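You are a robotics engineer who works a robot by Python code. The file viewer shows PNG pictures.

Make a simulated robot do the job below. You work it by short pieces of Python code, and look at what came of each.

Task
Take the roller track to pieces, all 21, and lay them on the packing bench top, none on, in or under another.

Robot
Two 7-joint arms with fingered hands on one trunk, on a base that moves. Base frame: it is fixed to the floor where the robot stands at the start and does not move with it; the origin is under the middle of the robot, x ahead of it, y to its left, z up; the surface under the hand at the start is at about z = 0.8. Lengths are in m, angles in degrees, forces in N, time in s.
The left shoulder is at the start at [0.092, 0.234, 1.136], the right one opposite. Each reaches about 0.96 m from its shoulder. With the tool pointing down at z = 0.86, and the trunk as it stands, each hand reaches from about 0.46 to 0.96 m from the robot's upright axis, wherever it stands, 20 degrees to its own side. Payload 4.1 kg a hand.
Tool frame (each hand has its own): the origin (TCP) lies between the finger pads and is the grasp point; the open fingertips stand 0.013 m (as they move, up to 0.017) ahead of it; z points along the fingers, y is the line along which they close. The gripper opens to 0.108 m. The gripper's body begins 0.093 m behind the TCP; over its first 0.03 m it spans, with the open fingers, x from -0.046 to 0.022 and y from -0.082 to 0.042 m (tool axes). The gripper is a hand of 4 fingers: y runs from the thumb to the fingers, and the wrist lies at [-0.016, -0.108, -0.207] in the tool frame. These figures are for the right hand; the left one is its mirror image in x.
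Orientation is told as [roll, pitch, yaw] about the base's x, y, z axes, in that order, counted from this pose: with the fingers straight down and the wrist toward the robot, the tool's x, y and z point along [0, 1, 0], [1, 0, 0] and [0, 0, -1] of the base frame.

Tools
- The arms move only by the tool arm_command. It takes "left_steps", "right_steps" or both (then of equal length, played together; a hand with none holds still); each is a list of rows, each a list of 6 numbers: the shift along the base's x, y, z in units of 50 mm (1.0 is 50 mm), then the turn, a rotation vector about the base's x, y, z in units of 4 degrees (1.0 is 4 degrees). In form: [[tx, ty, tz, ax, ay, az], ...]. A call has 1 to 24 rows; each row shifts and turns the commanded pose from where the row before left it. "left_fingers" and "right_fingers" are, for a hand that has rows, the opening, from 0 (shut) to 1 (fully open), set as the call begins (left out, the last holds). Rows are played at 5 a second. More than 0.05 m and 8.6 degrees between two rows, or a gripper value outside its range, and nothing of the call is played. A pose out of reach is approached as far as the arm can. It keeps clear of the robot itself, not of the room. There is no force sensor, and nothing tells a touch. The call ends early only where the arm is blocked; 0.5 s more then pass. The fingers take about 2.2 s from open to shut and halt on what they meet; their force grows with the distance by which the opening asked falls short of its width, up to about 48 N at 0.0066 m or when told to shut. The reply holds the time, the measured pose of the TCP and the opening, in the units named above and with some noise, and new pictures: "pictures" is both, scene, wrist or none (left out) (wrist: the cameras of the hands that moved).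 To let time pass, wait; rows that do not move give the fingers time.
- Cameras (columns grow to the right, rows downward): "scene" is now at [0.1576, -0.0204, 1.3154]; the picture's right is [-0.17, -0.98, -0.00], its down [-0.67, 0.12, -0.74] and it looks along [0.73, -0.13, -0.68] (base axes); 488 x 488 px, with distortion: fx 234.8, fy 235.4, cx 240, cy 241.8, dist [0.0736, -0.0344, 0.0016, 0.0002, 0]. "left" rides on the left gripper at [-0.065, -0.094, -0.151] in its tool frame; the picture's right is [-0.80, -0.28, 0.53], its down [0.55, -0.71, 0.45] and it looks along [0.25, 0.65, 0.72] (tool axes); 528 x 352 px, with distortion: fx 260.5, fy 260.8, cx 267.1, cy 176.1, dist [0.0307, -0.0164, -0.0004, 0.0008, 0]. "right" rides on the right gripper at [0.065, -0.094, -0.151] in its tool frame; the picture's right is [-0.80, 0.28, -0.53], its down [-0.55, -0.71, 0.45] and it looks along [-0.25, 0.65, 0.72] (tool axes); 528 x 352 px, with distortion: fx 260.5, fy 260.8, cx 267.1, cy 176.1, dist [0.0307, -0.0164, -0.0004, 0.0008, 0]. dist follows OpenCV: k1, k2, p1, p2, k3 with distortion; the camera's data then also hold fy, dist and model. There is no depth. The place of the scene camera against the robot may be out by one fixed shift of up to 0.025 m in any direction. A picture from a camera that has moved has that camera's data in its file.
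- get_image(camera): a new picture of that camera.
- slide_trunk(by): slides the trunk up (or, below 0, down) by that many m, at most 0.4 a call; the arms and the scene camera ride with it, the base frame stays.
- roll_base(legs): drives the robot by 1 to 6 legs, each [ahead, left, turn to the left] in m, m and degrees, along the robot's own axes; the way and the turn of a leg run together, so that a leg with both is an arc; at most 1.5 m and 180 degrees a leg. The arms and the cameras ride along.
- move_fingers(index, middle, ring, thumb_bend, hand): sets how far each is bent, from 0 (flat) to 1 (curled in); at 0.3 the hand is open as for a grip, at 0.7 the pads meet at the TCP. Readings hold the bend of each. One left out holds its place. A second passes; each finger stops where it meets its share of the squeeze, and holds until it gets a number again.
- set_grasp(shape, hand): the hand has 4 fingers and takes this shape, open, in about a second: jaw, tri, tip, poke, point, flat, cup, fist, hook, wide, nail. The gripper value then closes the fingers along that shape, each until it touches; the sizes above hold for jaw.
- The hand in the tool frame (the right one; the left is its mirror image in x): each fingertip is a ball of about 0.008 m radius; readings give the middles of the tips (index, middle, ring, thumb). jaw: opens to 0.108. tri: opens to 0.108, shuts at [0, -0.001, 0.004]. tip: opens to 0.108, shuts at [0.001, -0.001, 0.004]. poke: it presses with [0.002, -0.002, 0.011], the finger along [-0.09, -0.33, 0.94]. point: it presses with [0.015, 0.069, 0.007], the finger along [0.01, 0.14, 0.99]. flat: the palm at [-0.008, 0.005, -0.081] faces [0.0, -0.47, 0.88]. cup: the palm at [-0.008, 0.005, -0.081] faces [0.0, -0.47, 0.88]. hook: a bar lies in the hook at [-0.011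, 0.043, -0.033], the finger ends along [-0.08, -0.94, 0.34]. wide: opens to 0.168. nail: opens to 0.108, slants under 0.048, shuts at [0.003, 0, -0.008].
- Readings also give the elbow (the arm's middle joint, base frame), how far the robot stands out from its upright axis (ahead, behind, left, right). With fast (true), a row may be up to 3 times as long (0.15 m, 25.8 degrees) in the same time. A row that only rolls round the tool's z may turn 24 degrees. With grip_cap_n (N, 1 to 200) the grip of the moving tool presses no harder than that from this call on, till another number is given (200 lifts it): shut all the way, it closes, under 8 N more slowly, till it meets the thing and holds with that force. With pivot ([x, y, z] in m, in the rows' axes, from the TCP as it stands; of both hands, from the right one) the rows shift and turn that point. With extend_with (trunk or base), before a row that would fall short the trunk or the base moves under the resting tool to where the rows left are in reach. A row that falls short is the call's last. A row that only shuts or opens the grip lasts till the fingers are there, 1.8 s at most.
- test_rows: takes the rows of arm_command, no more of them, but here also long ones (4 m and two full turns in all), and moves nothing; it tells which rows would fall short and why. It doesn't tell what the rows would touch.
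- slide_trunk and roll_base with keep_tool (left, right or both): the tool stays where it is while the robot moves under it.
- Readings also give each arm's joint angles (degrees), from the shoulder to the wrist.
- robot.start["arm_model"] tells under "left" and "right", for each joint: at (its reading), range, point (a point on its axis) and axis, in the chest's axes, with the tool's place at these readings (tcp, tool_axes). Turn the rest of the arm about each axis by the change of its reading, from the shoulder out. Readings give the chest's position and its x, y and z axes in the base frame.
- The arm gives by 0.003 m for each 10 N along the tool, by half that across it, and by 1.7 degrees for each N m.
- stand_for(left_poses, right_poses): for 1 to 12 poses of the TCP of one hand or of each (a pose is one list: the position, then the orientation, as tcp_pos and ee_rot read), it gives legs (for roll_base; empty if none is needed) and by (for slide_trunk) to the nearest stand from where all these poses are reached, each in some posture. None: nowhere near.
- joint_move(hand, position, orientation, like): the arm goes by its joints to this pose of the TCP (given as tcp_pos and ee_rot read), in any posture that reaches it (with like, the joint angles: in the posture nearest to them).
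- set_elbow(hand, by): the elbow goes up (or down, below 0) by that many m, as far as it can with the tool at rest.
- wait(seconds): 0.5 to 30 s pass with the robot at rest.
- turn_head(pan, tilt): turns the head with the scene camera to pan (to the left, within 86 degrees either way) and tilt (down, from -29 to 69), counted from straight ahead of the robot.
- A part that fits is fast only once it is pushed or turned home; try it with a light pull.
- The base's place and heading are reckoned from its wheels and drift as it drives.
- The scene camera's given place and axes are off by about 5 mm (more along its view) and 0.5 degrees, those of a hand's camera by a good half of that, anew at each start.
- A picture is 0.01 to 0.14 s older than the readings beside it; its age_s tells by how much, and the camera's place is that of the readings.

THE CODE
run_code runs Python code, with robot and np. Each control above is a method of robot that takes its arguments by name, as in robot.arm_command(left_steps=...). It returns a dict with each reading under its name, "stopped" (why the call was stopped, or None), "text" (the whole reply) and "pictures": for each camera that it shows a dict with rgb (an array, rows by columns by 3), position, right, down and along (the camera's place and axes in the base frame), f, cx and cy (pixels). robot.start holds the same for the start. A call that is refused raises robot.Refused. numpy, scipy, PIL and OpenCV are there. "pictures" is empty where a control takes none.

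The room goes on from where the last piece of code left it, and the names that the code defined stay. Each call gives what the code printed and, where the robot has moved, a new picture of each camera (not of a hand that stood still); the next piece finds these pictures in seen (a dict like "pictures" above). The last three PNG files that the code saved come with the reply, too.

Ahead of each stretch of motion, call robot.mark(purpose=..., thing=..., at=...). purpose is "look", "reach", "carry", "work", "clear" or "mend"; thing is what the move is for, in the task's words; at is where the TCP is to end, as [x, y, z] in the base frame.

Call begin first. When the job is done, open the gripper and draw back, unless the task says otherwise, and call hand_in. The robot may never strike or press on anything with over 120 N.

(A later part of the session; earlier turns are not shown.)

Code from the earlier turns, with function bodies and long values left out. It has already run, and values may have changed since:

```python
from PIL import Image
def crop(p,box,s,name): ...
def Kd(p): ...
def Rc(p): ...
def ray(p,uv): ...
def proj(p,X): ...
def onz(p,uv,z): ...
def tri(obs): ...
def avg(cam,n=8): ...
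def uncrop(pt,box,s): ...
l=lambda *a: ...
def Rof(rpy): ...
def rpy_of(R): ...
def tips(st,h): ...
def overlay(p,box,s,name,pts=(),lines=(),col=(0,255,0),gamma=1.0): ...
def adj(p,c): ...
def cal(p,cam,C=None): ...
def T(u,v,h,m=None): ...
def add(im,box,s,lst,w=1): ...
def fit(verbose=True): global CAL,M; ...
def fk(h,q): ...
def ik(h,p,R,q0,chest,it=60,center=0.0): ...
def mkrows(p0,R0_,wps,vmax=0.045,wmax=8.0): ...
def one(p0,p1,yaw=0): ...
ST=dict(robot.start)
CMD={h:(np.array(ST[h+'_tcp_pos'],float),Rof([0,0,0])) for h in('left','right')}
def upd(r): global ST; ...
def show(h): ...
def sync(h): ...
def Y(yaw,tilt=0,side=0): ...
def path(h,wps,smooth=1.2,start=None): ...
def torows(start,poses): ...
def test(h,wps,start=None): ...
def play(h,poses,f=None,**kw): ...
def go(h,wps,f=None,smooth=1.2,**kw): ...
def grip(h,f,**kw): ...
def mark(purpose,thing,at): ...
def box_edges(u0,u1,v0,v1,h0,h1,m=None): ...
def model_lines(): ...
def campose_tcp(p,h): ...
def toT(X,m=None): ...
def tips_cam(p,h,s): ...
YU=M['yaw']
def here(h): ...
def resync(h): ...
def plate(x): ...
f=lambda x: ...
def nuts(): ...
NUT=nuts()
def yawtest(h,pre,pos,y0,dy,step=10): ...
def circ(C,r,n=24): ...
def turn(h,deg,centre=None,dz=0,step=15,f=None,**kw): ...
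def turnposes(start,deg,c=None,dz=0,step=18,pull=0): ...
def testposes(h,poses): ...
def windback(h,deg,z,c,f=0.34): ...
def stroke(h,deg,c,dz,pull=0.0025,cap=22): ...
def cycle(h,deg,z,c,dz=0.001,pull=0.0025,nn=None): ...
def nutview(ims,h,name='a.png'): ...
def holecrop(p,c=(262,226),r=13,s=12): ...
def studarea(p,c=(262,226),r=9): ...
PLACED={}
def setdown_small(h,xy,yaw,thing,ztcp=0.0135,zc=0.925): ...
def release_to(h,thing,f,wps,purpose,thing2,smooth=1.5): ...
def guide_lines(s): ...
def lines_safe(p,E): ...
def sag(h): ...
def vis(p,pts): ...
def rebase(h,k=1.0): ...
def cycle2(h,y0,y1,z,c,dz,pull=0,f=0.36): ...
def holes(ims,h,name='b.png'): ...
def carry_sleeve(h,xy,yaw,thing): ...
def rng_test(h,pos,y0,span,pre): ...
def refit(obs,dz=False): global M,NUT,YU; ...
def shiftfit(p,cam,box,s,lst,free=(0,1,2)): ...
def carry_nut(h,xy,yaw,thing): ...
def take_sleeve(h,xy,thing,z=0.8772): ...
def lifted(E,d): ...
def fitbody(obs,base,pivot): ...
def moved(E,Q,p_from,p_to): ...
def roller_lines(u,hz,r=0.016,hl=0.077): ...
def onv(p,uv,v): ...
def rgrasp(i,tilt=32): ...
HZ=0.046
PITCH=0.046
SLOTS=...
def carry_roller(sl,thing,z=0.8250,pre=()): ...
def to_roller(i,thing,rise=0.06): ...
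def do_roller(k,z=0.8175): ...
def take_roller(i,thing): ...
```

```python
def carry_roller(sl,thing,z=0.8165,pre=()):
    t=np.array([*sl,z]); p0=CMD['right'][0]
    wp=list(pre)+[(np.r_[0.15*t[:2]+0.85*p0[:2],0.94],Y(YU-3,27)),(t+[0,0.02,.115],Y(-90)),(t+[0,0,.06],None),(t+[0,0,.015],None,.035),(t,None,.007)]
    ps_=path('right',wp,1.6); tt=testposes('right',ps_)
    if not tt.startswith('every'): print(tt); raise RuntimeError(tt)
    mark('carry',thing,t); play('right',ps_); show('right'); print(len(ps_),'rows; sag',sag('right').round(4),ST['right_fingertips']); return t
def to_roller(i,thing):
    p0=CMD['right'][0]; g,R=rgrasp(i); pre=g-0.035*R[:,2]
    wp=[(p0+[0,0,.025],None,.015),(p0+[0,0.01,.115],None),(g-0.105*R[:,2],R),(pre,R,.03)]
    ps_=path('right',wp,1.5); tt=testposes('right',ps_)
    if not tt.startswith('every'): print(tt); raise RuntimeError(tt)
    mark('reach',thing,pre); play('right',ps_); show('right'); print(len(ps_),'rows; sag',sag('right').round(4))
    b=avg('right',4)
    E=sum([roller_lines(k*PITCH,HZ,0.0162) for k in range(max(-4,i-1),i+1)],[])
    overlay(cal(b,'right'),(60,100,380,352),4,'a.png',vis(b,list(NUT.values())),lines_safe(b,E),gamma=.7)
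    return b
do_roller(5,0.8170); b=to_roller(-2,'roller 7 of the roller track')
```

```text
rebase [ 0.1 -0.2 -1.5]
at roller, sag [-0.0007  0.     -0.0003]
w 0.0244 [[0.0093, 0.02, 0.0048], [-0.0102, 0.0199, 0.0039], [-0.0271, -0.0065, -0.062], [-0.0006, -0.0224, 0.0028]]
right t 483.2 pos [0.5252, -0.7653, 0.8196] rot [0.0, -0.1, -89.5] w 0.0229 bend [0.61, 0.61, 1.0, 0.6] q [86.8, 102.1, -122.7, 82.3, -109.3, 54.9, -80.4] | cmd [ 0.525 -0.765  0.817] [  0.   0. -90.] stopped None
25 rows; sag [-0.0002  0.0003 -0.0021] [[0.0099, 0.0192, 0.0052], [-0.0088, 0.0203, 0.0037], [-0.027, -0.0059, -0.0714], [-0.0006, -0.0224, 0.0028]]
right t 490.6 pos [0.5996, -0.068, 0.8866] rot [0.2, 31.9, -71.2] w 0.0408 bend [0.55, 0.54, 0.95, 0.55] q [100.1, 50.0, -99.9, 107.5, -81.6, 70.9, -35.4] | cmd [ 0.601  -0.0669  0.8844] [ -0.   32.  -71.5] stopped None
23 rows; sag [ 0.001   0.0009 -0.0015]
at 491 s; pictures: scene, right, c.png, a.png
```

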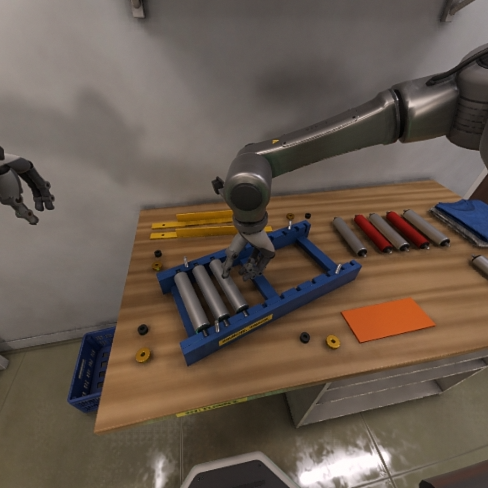

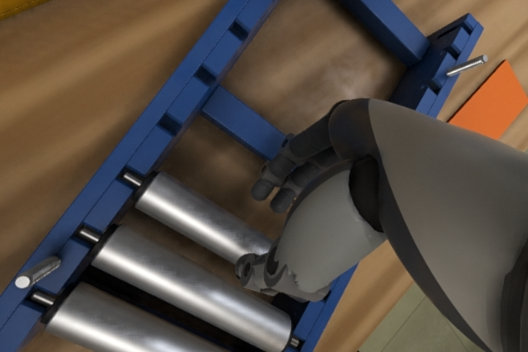

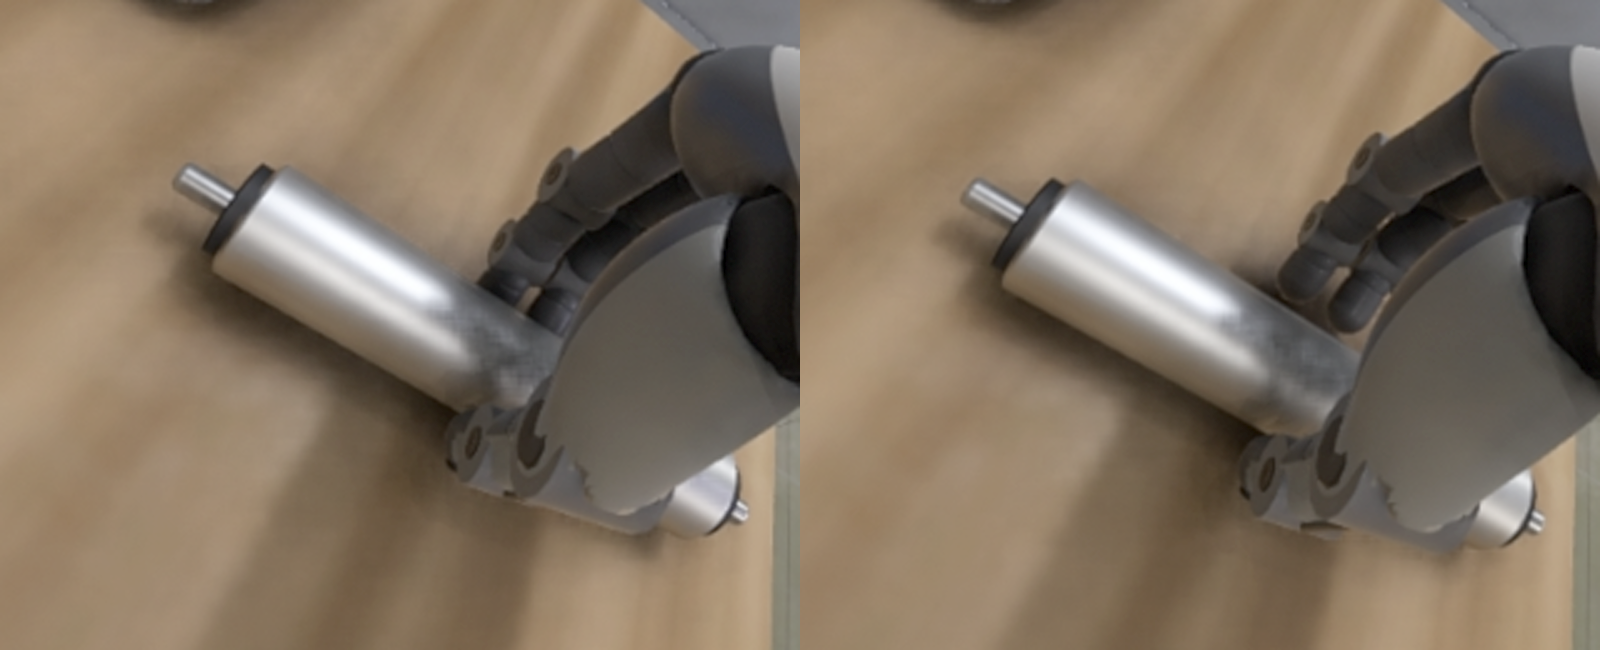

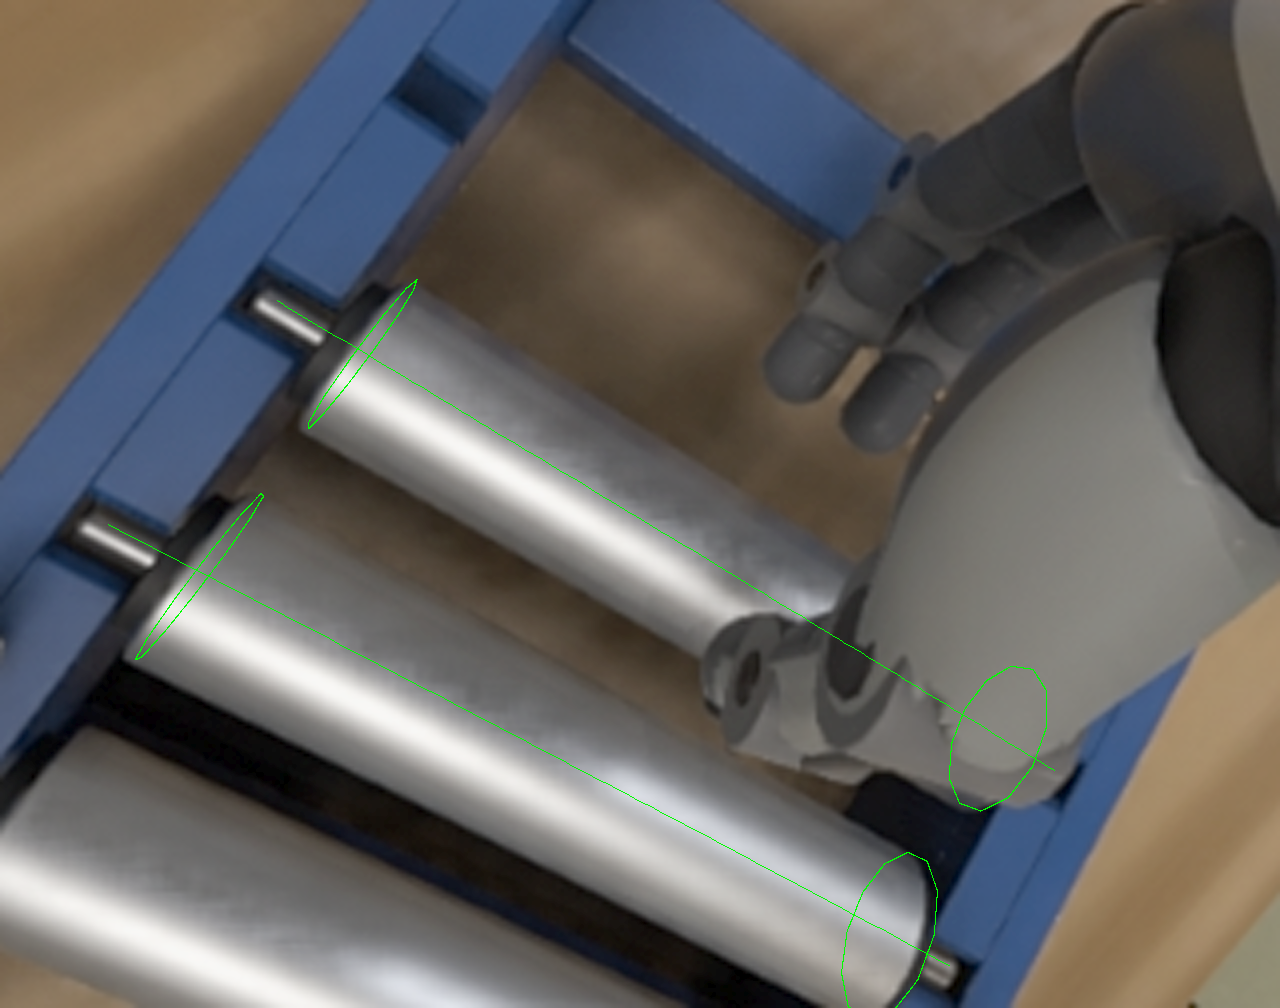

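```python
def carry_roller(sl,thing,z=0.8155,pre=()):
    t=np.array([*sl,z]); p0=CMD['right'][0]
    wp=list(pre)+[(np.r_[0.15*t[:2]+0.85*p0[:2],0.94],Y(YU-3,27),.049),(t+[0,0.03,.115],Y(-90),.049),(t+[0,0,.06],None,.049),(t+[0,0,.012],None,.038),(t,None,.007)]
    ps_=path('right',wp,1.4); tt=testposes('right',ps_)
    if not tt.startswith('every'): print(tt); raise RuntimeError(tt)
    mark('carry',thing,t); play('right',ps_); show('right'); print(len(ps_),'rows; sag',sag('right').round(4),ST['right_fingertips']); return t
do_roller(6,0.8155); b=to_roller(-3,'roller 8 of the roller track')
```

```text
rebase [ 1.   0.9 -1.5]
at roller, sag [-0.0012  0.0003 -0.001 ]
w 0.024 [[0.0099, 0.0196, 0.005], [-0.0086, 0.0196, 0.004], [-0.0265, -0.0075, -0.0659], [-0.0019, -0.0219, 0.0028]]
Traceback (most recent call last):
  File "code94", line 8, in <module>
    do_roller(6,0.8155); b=to_roller(-3,'roller 8 of the roller track')
    ~~~~~~~~~^^^^^^^^^^
  File "code88", line 13, in do_roller
    pre=take_roller(4-k,thing)
  File "code91", line 9, in take_roller
    if not 0.024<ST['right_gripper_width']<0.036: raise RuntimeError('grip')
                                                  ^^^^^^^^^^^^^^^^^^^^^^^^^^
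RuntimeError: grip
at 493 s; pictures: scene, right
```

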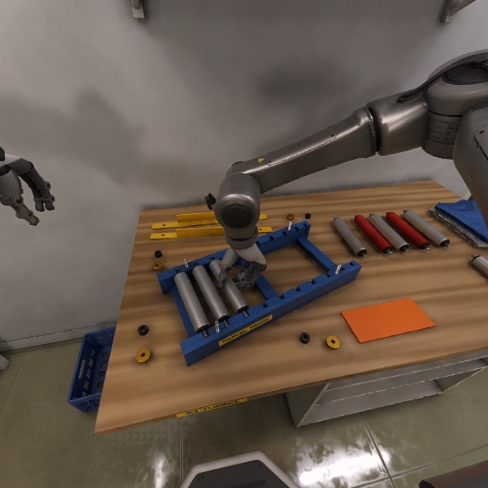

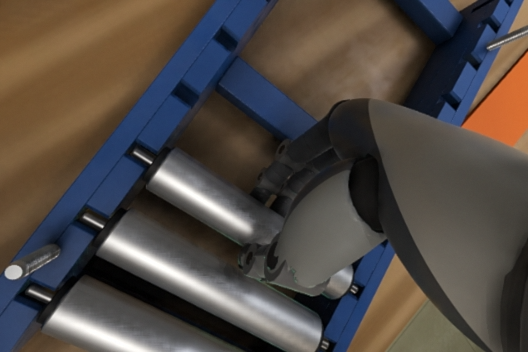

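```python
def span():
    f=np.array(ST['right_fingertips']); return (f[0,1]+f[1,1])/2-f[3,1]
def take_roller(i,thing):
    print('rebase',rebase('right',0.35))
    g,R=rgrasp(i)
    mark('reach',thing,g)
    go('right',[(g,R,.014)]); d=sag('right'); print('at roller, sag',d.round(4))
    if np.abs(d).max()>0.004: raise RuntimeError('off')
    grip('right',0,grip_cap_n=20); print('span',span(),ST['right_fingertips'])
    if not 0.038<span()<0.047: raise RuntimeError('grip')
def put_roller(k,z=0.8155):
    thing='roller %d of the roller track'%(k+1); g=CMD['right'][0]
    t=carry_roller(SLOTS[k],thing,z,[(g+[0,0,.02],None,.01),(g+[0,0,.055],None,.028)]); a1=avg('right',3)
    if not 0.037<span()<0.047: raise RuntimeError('lost')
    mark('clear',thing,t+[0,0,.05]); grip('right',0.38); a2=avg('right',3)
    Image.fromarray(np.hstack([overlay(x,(60,80,380,340),2.5,None,gamma=.7) for x in(a1,a2)])).save('c.png')
    PLACED['roller%d'%(k+1)]=t
put_roller(6); b=to_roller(-3,'roller 8 of the roller track')
```

```text
right t 498.1 pos [0.5243, -0.703, 0.8194] rot [0.0, 0.0, -89.8] w 0.0242 bend [0.62, 0.62, 1.0, 0.58] q [91.1, 102.4, -123.7, 93.5, -114.6, 62.3, -69.9] | cmd [ 0.525  -0.7     0.8155] [  0.   0. -90.] stopped None
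22 rows; sag [ 0.0011  0.0029 -0.003 ] [[0.0105, 0.0189, 0.0042], [-0.0098, 0.0185, 0.0039], [-0.0268, -0.0051, -0.0706], [-0.0014, -0.0231, 0.0028]]
right t 505.6 pos [0.5874, -0.0231, 0.884] rot [0.2, 32.1, -71.3] w 0.0424 bend [0.55, 0.55, 0.95, 0.54] q [99.8, 44.1, -97.2, 106.4, -81.8, 72.1, -30.0] | cmd [ 0.5864 -0.0233  0.8844] [ -0.   32.  -71.5] stopped None
22 rows; sag [-0.0013  0.0007  0.0005]
at 506 s; pictures: scene, right, c.png, a.png
```

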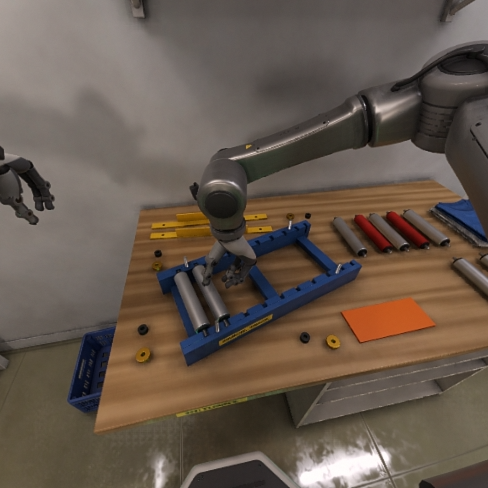

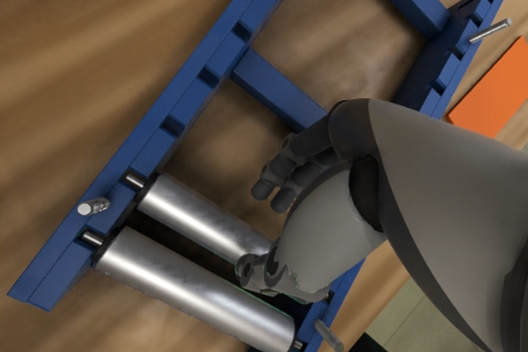

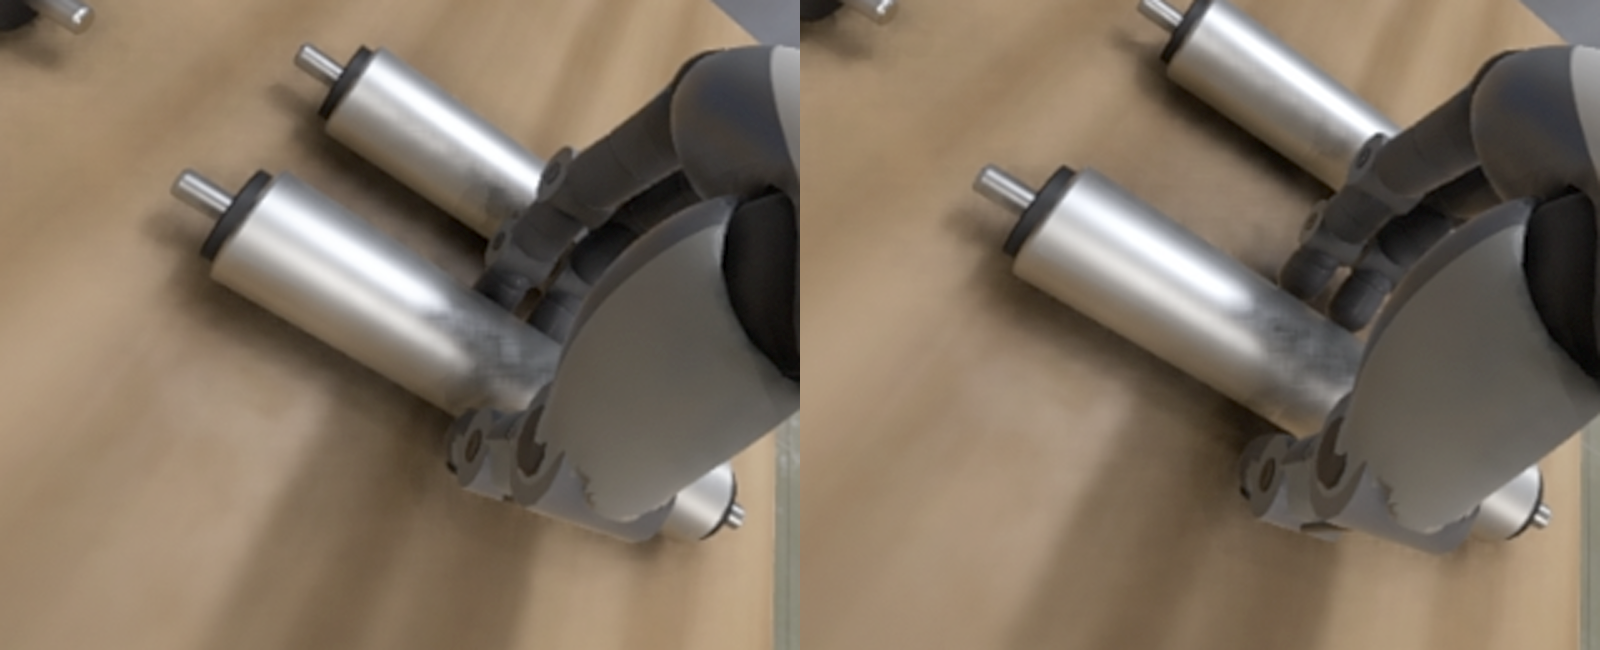

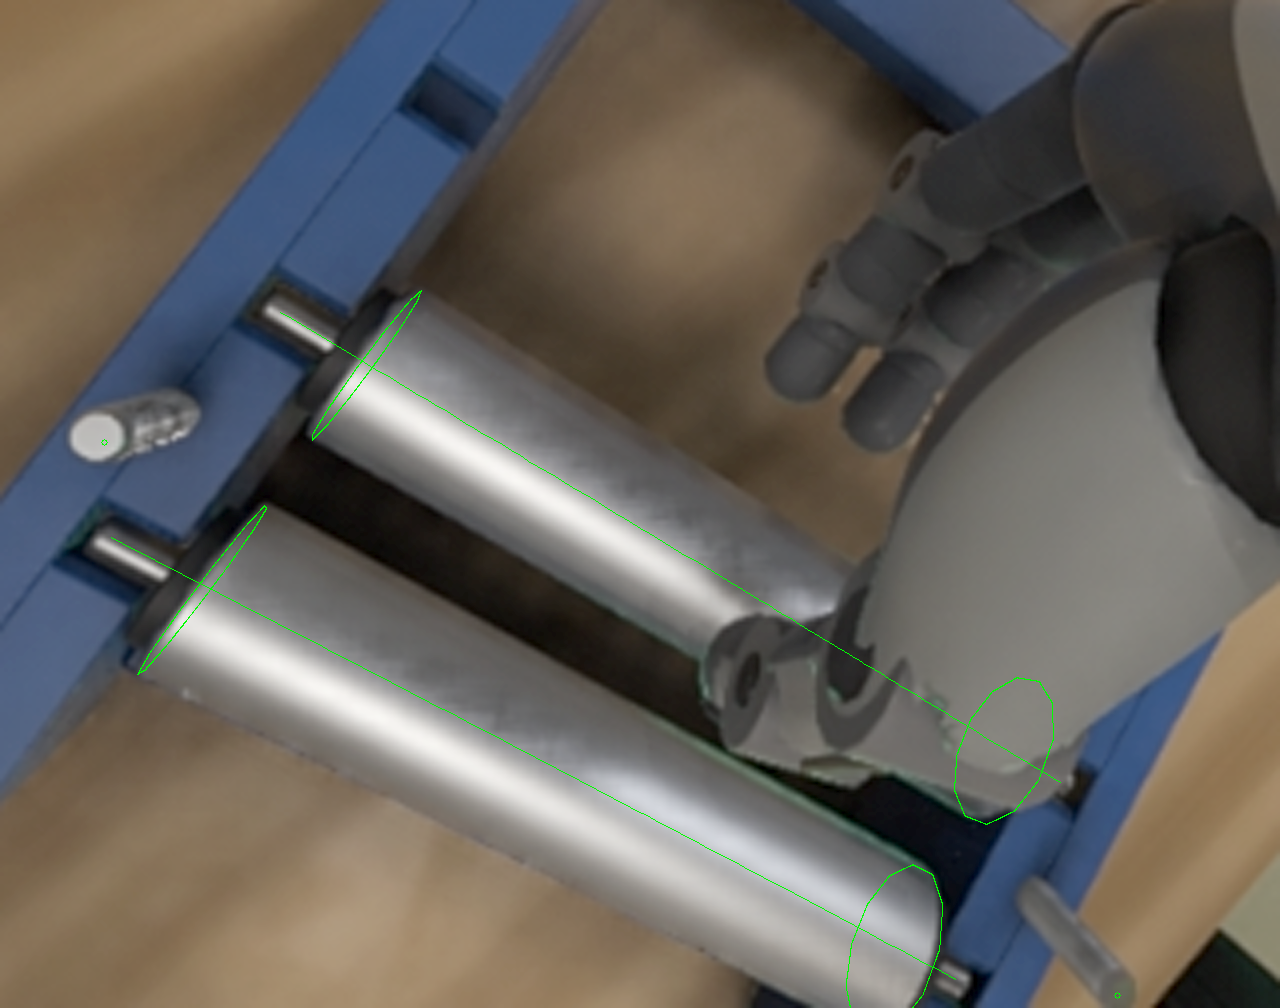

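```python
mark('look','rollers laid on the bench',CMD['right'][0])
upd(robot.turn_head(pan=-30,tilt=42.3))
S7=avg('scene',4); Sc=cal(S7,'scene')
pts=[np.array([x+e*.095,y,0.816]) for x,y in SLOTS for e in(-1,1)]
overlay(Sc,(200,150,488,380),5,'a.png',pts,gamma=.7);
```

```text
at 507 s; pictures: scene, a.png
```

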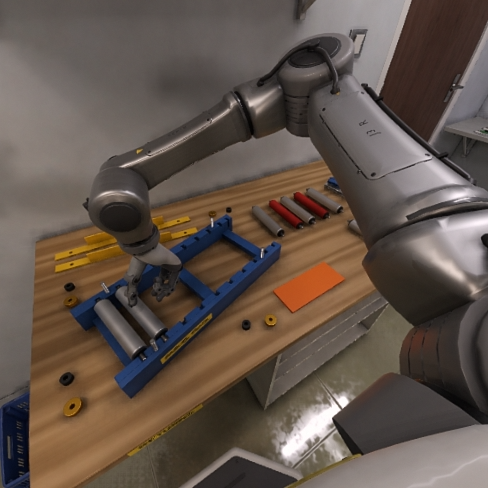

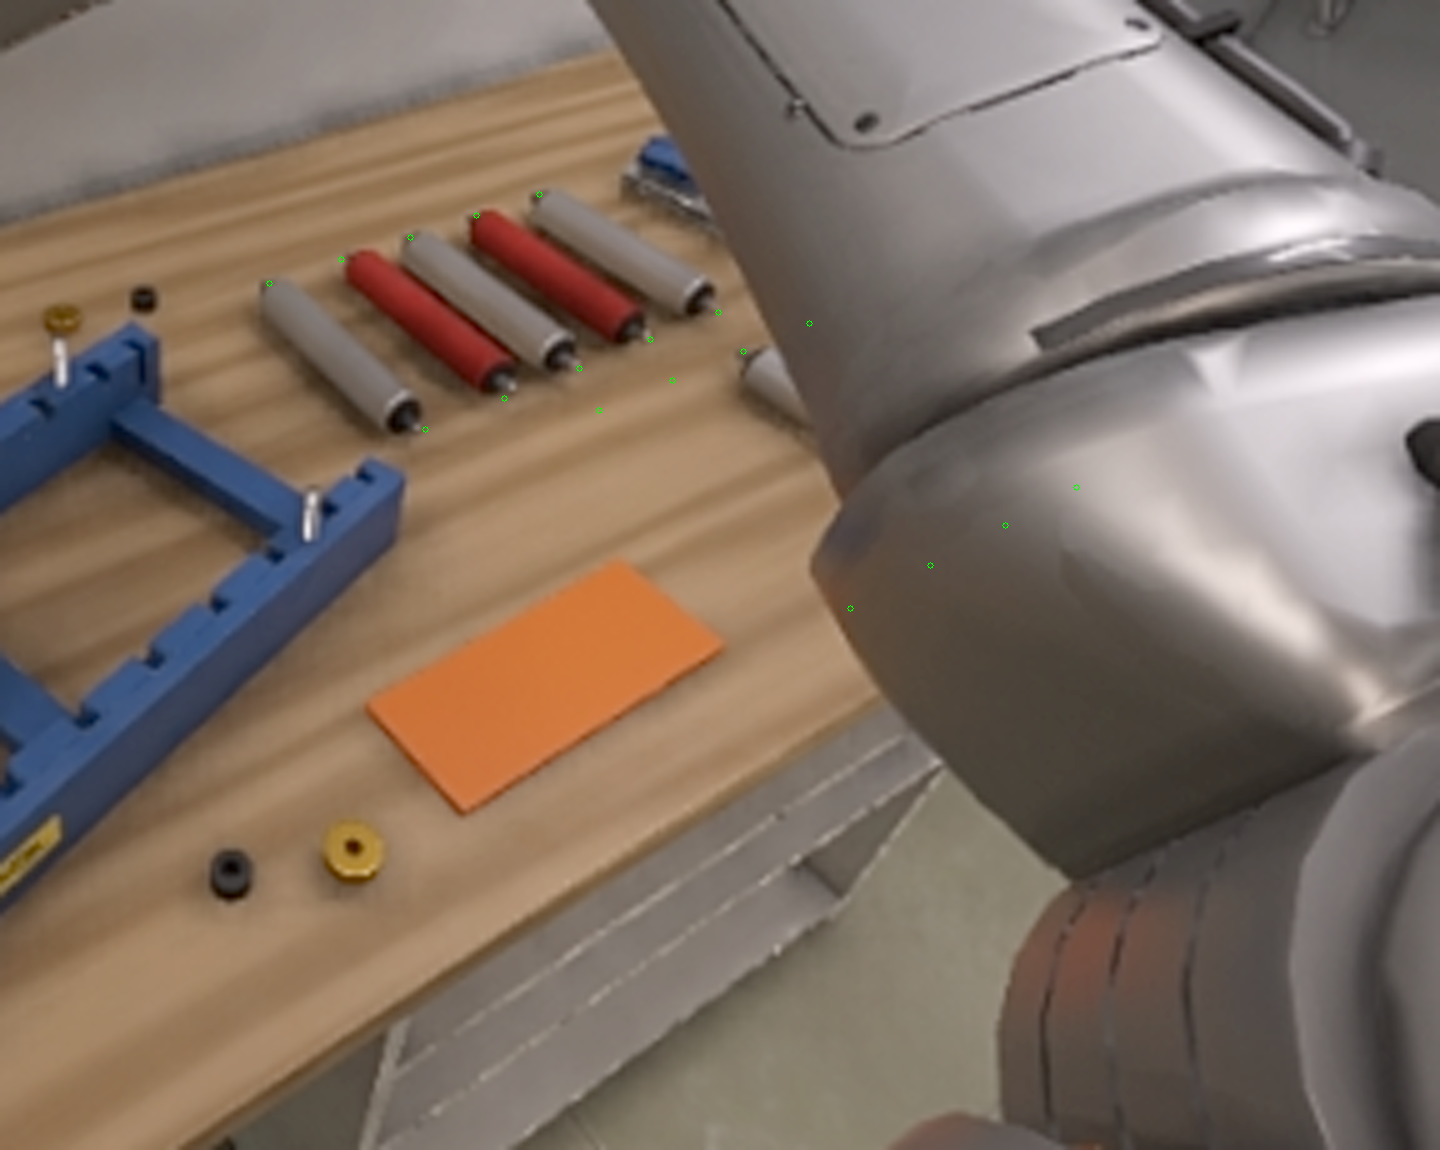

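```python
SLOTS[7]=(0.525,-0.626); SLOTS[8]=(0.525,-0.551)
def put_roller(k,z=0.8155):
    thing='roller %d of the roller track'%(k+1); g=CMD['right'][0]
    t=carry_roller(SLOTS[k],thing,z,[(g+[0,0,.02],None,.01),(g+[0,0,.06],None,.028)]); a1=avg('right',3)
    if not 0.037<span()<0.047: raise RuntimeError('lost')
    mark('clear',thing,t+[0,0,.05]); grip('right',0.36); a2=avg('right',3)
    Image.fromarray(np.hstack([overlay(x,(60,0,380,340),2.5,None,gamma=.7) for x in(a1,a2)])).save('c.png')
    PLACED['roller%d'%(k+1)]=t
take_roller(-3,'roller 8 of the roller track'); put_roller(7,0.816)
```

```text
rebase [-1.6  1.1  0.5]
at roller, sag [-0.0014  0.0003 -0.0007]
span 0.042050000000000004 [[0.0104, 0.0197, 0.0033], [-0.0095, 0.0202, 0.0041], [-0.0271, -0.0072, -0.0615], [-0.0004, -0.0221, 0.0033]]
right t 514.1 pos [0.5247, -0.6278, 0.8169] rot [0.2, 0.3, -89.8] w 0.025 bend [0.62, 0.62, 1.0, 0.59] q [92.8, 100.4, -122.4, 104.6, -117.1, 70.0, -58.8] | cmd [ 0.525 -0.626  0.816] [  0.   0. -90.] stopped None
22 rows; sag [-0.0001  0.0015 -0.0002] [[0.0101, 0.0186, 0.0045], [-0.0101, 0.0191, 0.0044], [-0.0272, -0.0058, -0.0711], [-0.0004, -0.0221, 0.0033]]
at 516 s; pictures: scene, right, c.png
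```

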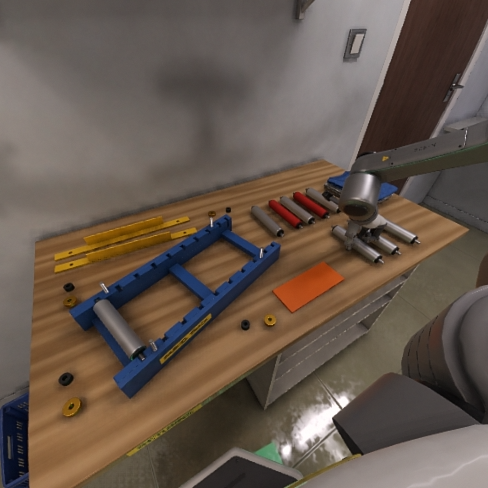

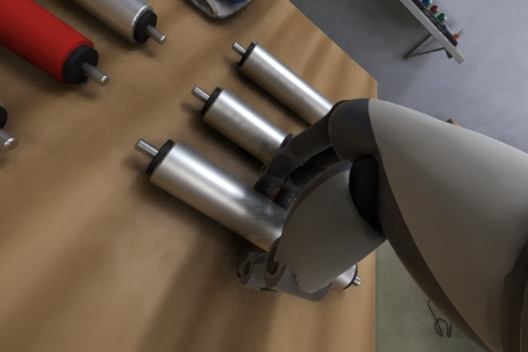

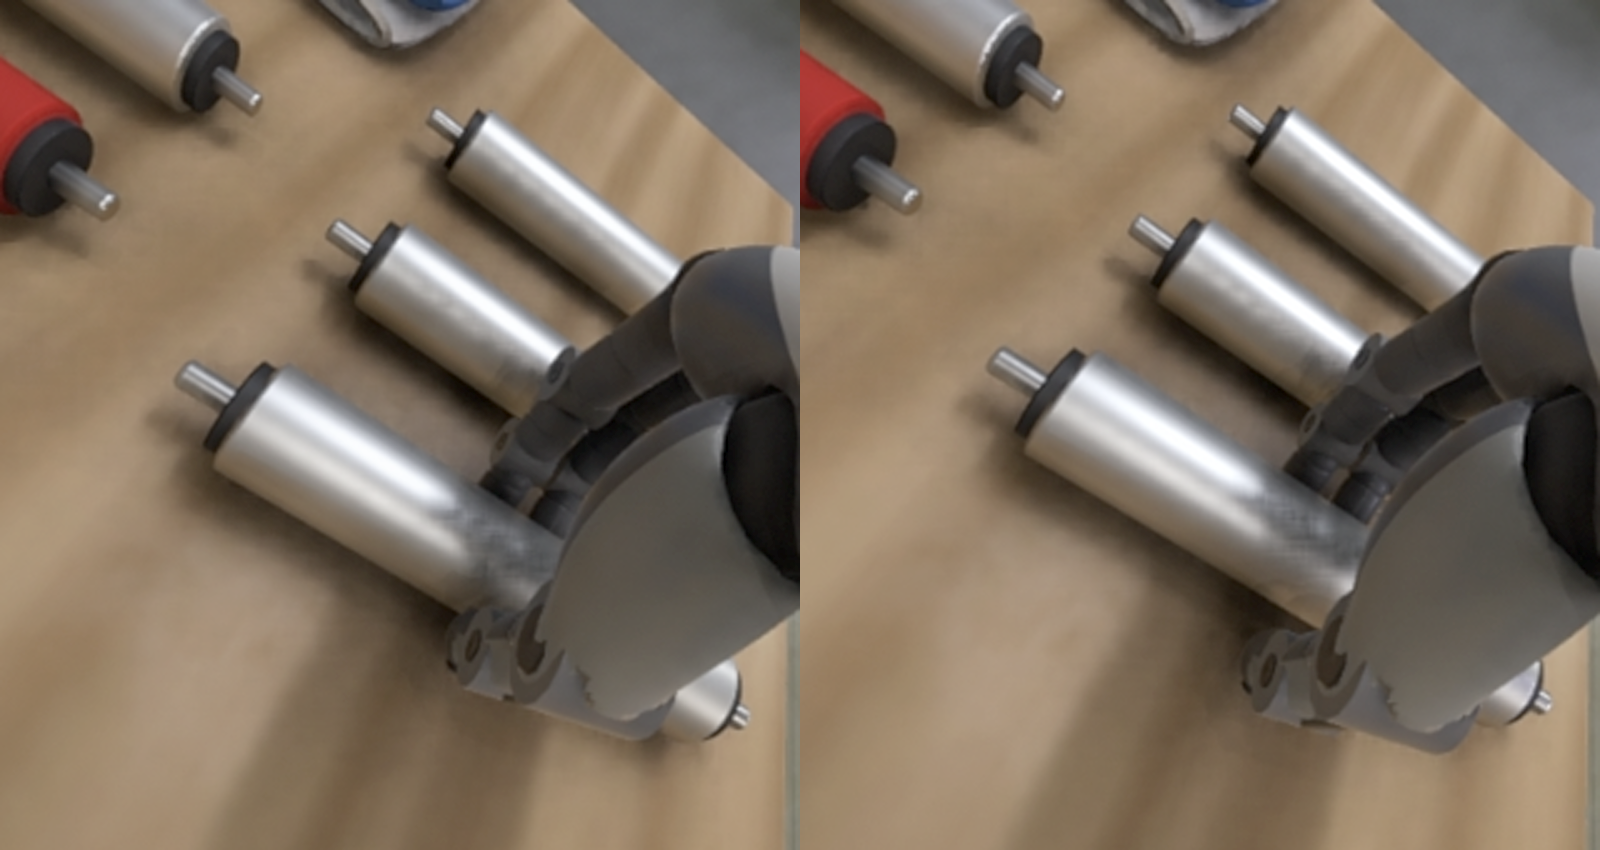

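```python
print(SLOTS,PLACED)
print(CMD['right'])
from PIL import Image
p=robot.get_image(camera='scene')['pictures']['scene']
Image.fromarray(p['rgb']).resize((976,976),Image.LANCZOS).save('s.png')
p=robot.get_image(camera='right')['pictures']['right']
Image.fromarray(p['rgb']).resize((1056,704),Image.LANCZOS).save('r.png')
```

```text
[(0.755, -0.72), (0.755, -0.655), (0.755, -0.59), (0.755, -0.525), (0.755, -0.46), (0.525, -0.765), (0.525, -0.7), (0.525, -0.626), (0.525, -0.551)] {'nut NR': array([ 0.445     , -0.255     ,  0.82048718]), 'sleeve NR': array([ 0.465     , -0.205     ,  0.82248718]), 'nut NL': array([0.485     , 0.14      , 0.81998718]), 'sleeve NL': array([0.54      , 0.15      , 0.82178718]), 'nut FL': array([0.73      , 0.14      , 0.81998718]), 'sleeve FL': array([0.783     , 0.14      , 0.82178718]), 'nut FR': array([ 0.89      , -0.31      ,  0.81948718]), 'sleeve FR': array([ 0.885     , -0.375     ,  0.82058718]), 'guide N': array([ 0.93      , -0.03      ,  0.83554752]), 'guide F': array([ 0.843     , -0.03      ,  0.83340351]), 'roller2': array([ 0.755 , -0.655 ,  0.8175]), 'roller3': array([ 0.755 , -0.59  ,  0.8175]), 'roller4': array([ 0.755 , -0.525 ,  0.8168]), 'roller5': array([ 0.755 , -0.46  ,  0.8162]), 'roller6': array([ 0.525, -0.765,  0.817]), 'roller7': array([ 0.525 , -0.7   ,  0.8155]), 'roller8': array([ 0.525, -0.626,  0.816])}
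(array([ 0.525, -0.626,  0.816]), array([[ 1.00000000e+00,  2.22044605e-16,  0.00000000e+00],
       [ 2.22044605e-16, -1.00000000e+00,  0.00000000e+00],
       [ 0.00000000e+00,  0.00000000e+00, -1.00000000e+00]]))
at 516 s; pictures: s.png, r.png
```

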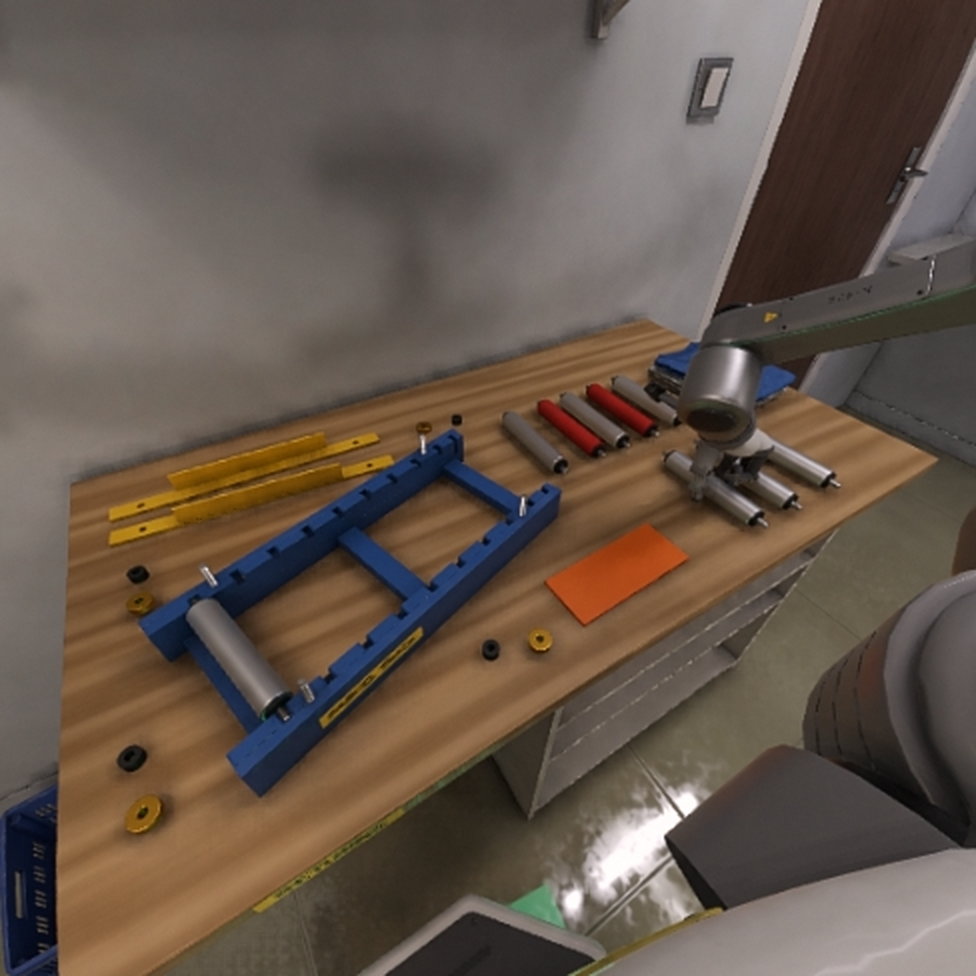

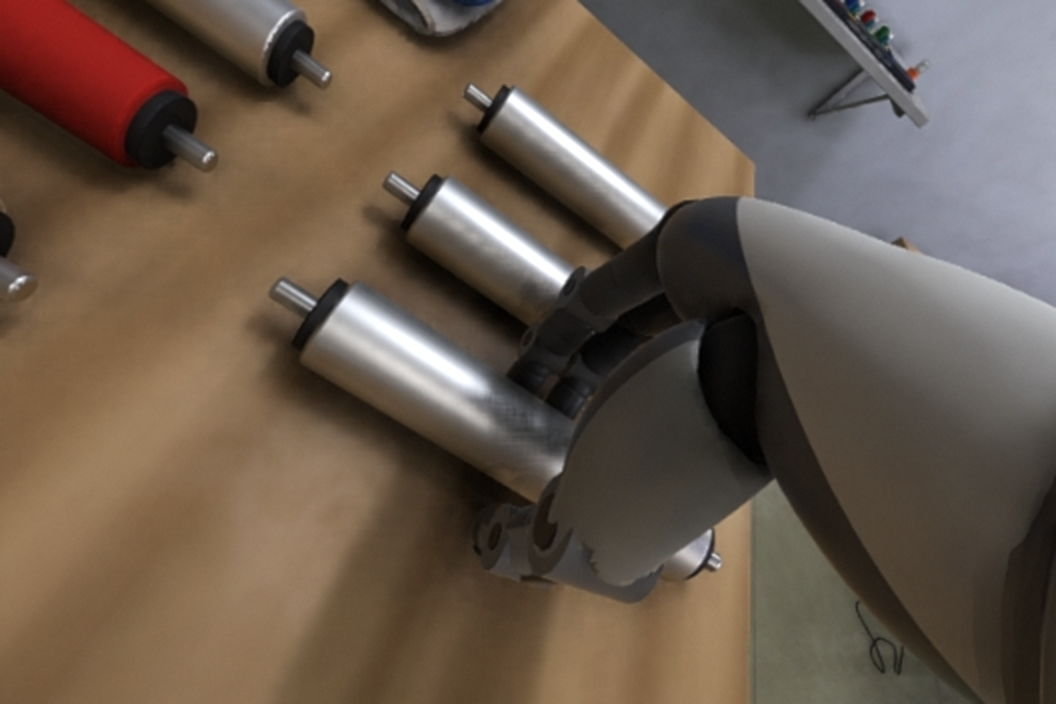

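```python
thing='roller 9 of the roller track'; i=-4
p0=CMD['right'][0]; g,R=rgrasp(i); pre=g-0.035*R[:,2]
wp=[(p0+[0,-0.0015,.003],None,.003),(p0+[0,-0.0015,.025],None,.012),(p0+[0,0.01,.115],None),(g-0.105*R[:,2],R),(pre,R,.03)]
ps_=path('right',wp,1.5); tt=testposes('right',ps_); print(tt)
print(np.array([p[0] for p in ps_]).round(4))
if tt.startswith('every'):
    mark('reach',thing,pre); play('right',ps_,0.39); show('right'); print(len(ps_),'rows; sag',sag('right').round(4))
    b=avg('right',4)
    E=sum([roller_lines(k*PITCH,HZ,0.0162) for k in range(max(-4,i-1),i+1)],[])
    overlay(cal(b,'right'),(60,100,380,352),4,'a.png',vis(b,list(NUT.values())),lines_safe(b,E),gamma=.7)
```

```text
every row is in reach
[[ 0.525  -0.6264  0.8169]
 [ 0.525  -0.6273  0.8213]
 [ 0.525  -0.6275  0.8314]
 [ 0.525  -0.6259  0.8518]
 [ 0.525  -0.6211  0.8908]
 [ 0.5259 -0.6072  0.9241]
 [ 0.5295 -0.5701  0.932 ]
 [ 0.5337 -0.5267  0.9329]
 [ 0.5379 -0.4832  0.9338]
 [ 0.5422 -0.4398  0.9347]
 [ 0.5464 -0.3964  0.9357]
 [ 0.5506 -0.3529  0.9366]
 [ 0.5548 -0.3095  0.9375]
 [ 0.5591 -0.2661  0.9384]
 [ 0.5633 -0.2227  0.9393]
 [ 0.5675 -0.1792  0.9402]
 [ 0.5718 -0.1358  0.9412]
 [ 0.576  -0.0924  0.9421]
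 [ 0.5802 -0.0489  0.943 ]
 [ 0.5816 -0.0146  0.9359]
 [ 0.5776  0.0028  0.9139]
 [ 0.5732  0.0158  0.8919]
 [ 0.5717  0.0203  0.8844]]
right t 522.1 pos [0.5698, 0.0195, 0.8862] rot [0.3, 31.9, -71.0] w 0.0428 bend [0.54, 0.54, 0.95, 0.53] q [101.4, 37.7, -96.7, 105.4, -81.3, 72.0, -24.5] | cmd [0.5717 0.0203 0.8844] [ -0.   32.  -71.5] stopped None
23 rows; sag [ 0.0015  0.0005 -0.0008]
at 522 s; pictures: scene, right, a.png
```

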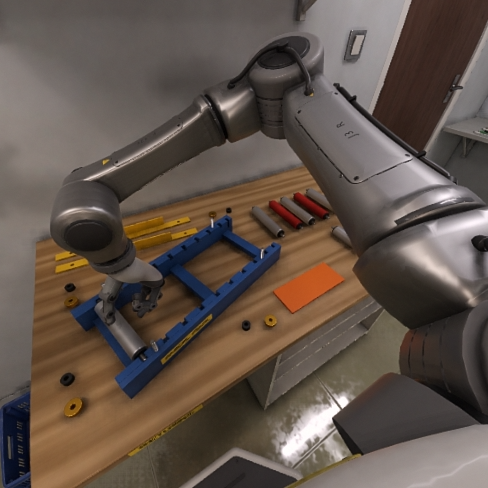

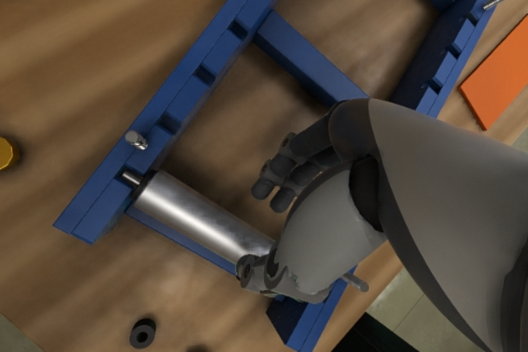

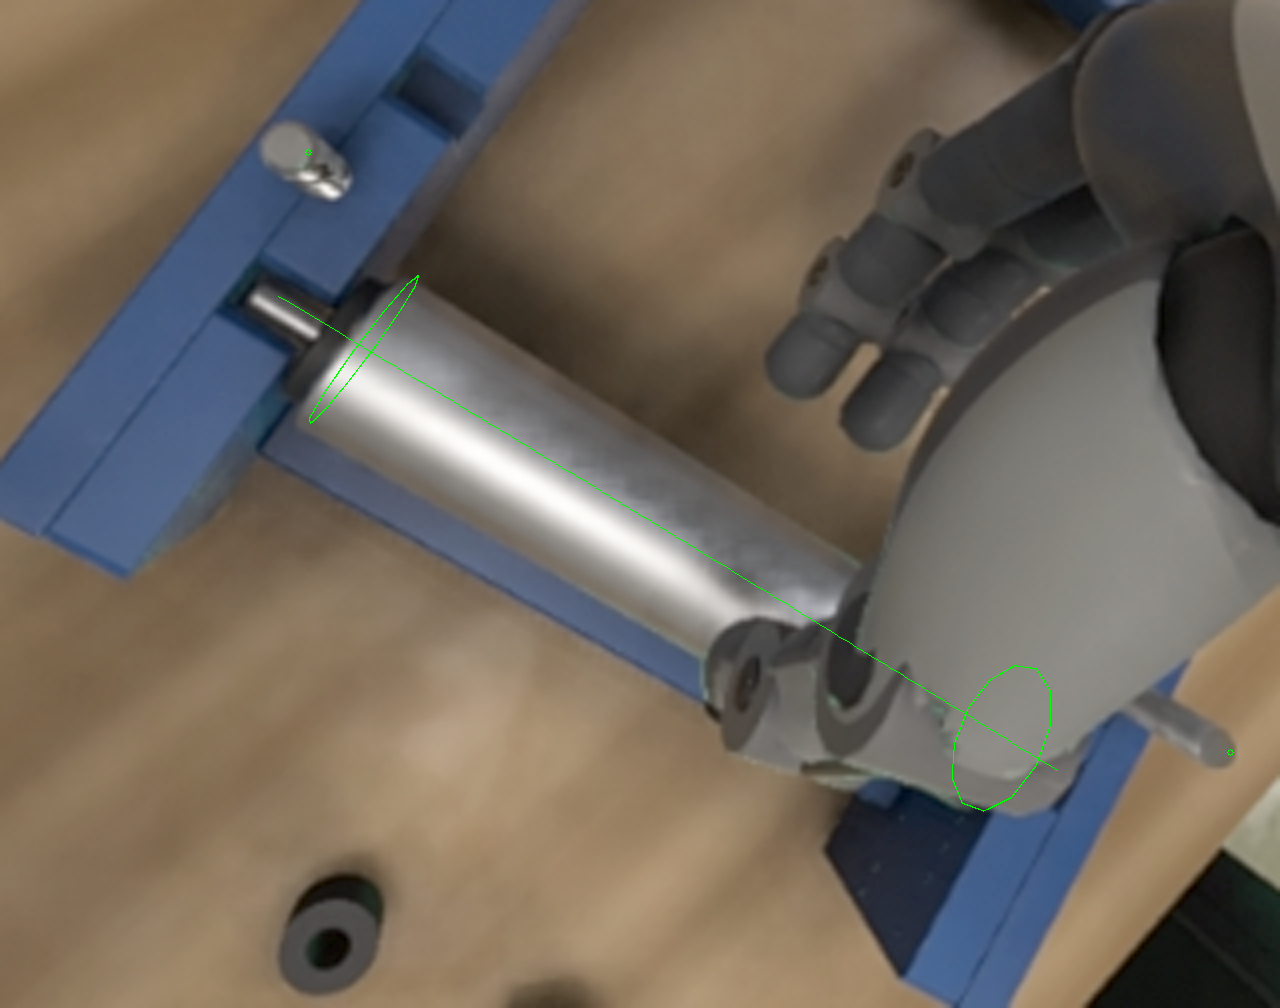

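```python
take_roller(-4,'roller 9 of the roller track')
put_roller(8,0.817)
```

```text
rebase [ 1.5  0.5 -0.8]
at roller, sag [0.0009 0.0008 0.0003]
span 0.042749999999999996 [[0.0083, 0.0203, 0.004], [-0.0102, 0.0202, 0.0044], [-0.0273, -0.0073, -0.0647], [-0.001, -0.0225, 0.0027]]
right t 530.2 pos [0.5241, -0.5507, 0.8172] rot [0.0, 0.1, -89.7] w 0.0247 bend [0.61, 0.61, 1.0, 0.59] q [94.7, 95.2, -122.0, 114.0, -117.1, 77.3, -46.9] | cmd [ 0.525 -0.551  0.817] [  0.   0. -90.] stopped None
21 rows; sag [ 0.0003  0.0001 -0.0001] [[0.0093, 0.0198, 0.0043], [-0.0102, 0.0202, 0.0044], [-0.0273, -0.0049, -0.0714], [-0.001, -0.0225, 0.0027]]
at 532 s; pictures: scene, right, c.png
```

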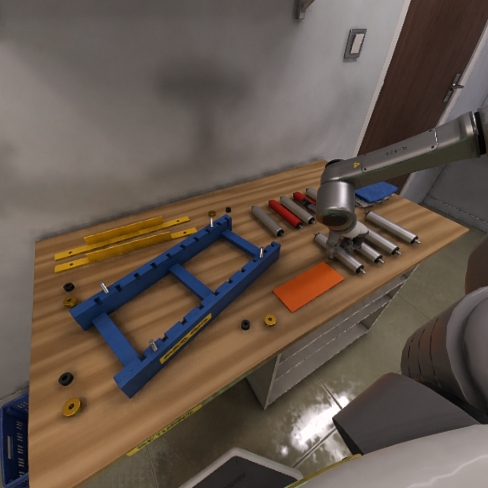

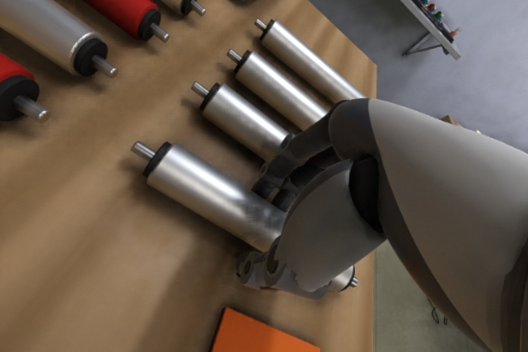

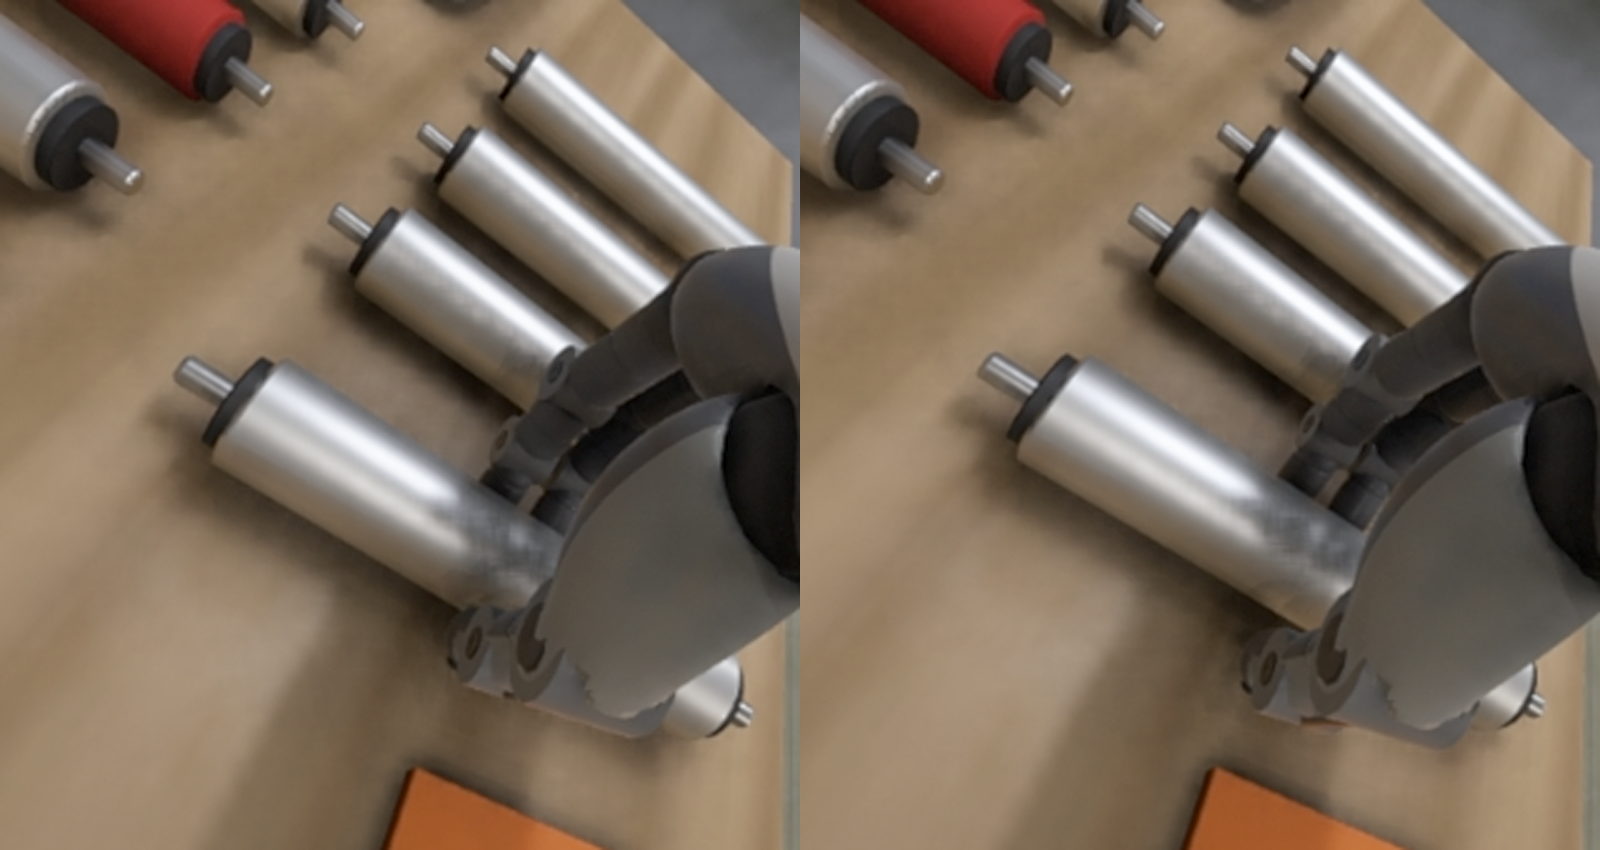

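```python
p0=CMD['right'][0].copy()
end=np.array([0.50,-0.56,1.02])
wp1=[(p0+[0,-0.0015,.003],None,.003),(p0+[0,-0.0015,.025],None,.012),(p0+[0,-0.0015,.06],None,.03)]
ps1=path('right',wp1,1.2); print(testposes('right',ps1))
print(testposes('right',path('right',wp1+[(end,None)],1.2)))
print(ST['left_opening'] if 'left_opening' in ST else [k for k in ST if k.startswith('left')])
```

```text
every row is in reach
every row is in reach
['left_tcp_pos', 'left_ee_rot', 'left_gripper_width', 'left_shape', 'left_bend', 'left_fingertips', 'left_joint angles', 'left_elbow', "left joints allow a turn about the tool's z of"]
at 532 s; pictures: scene
```

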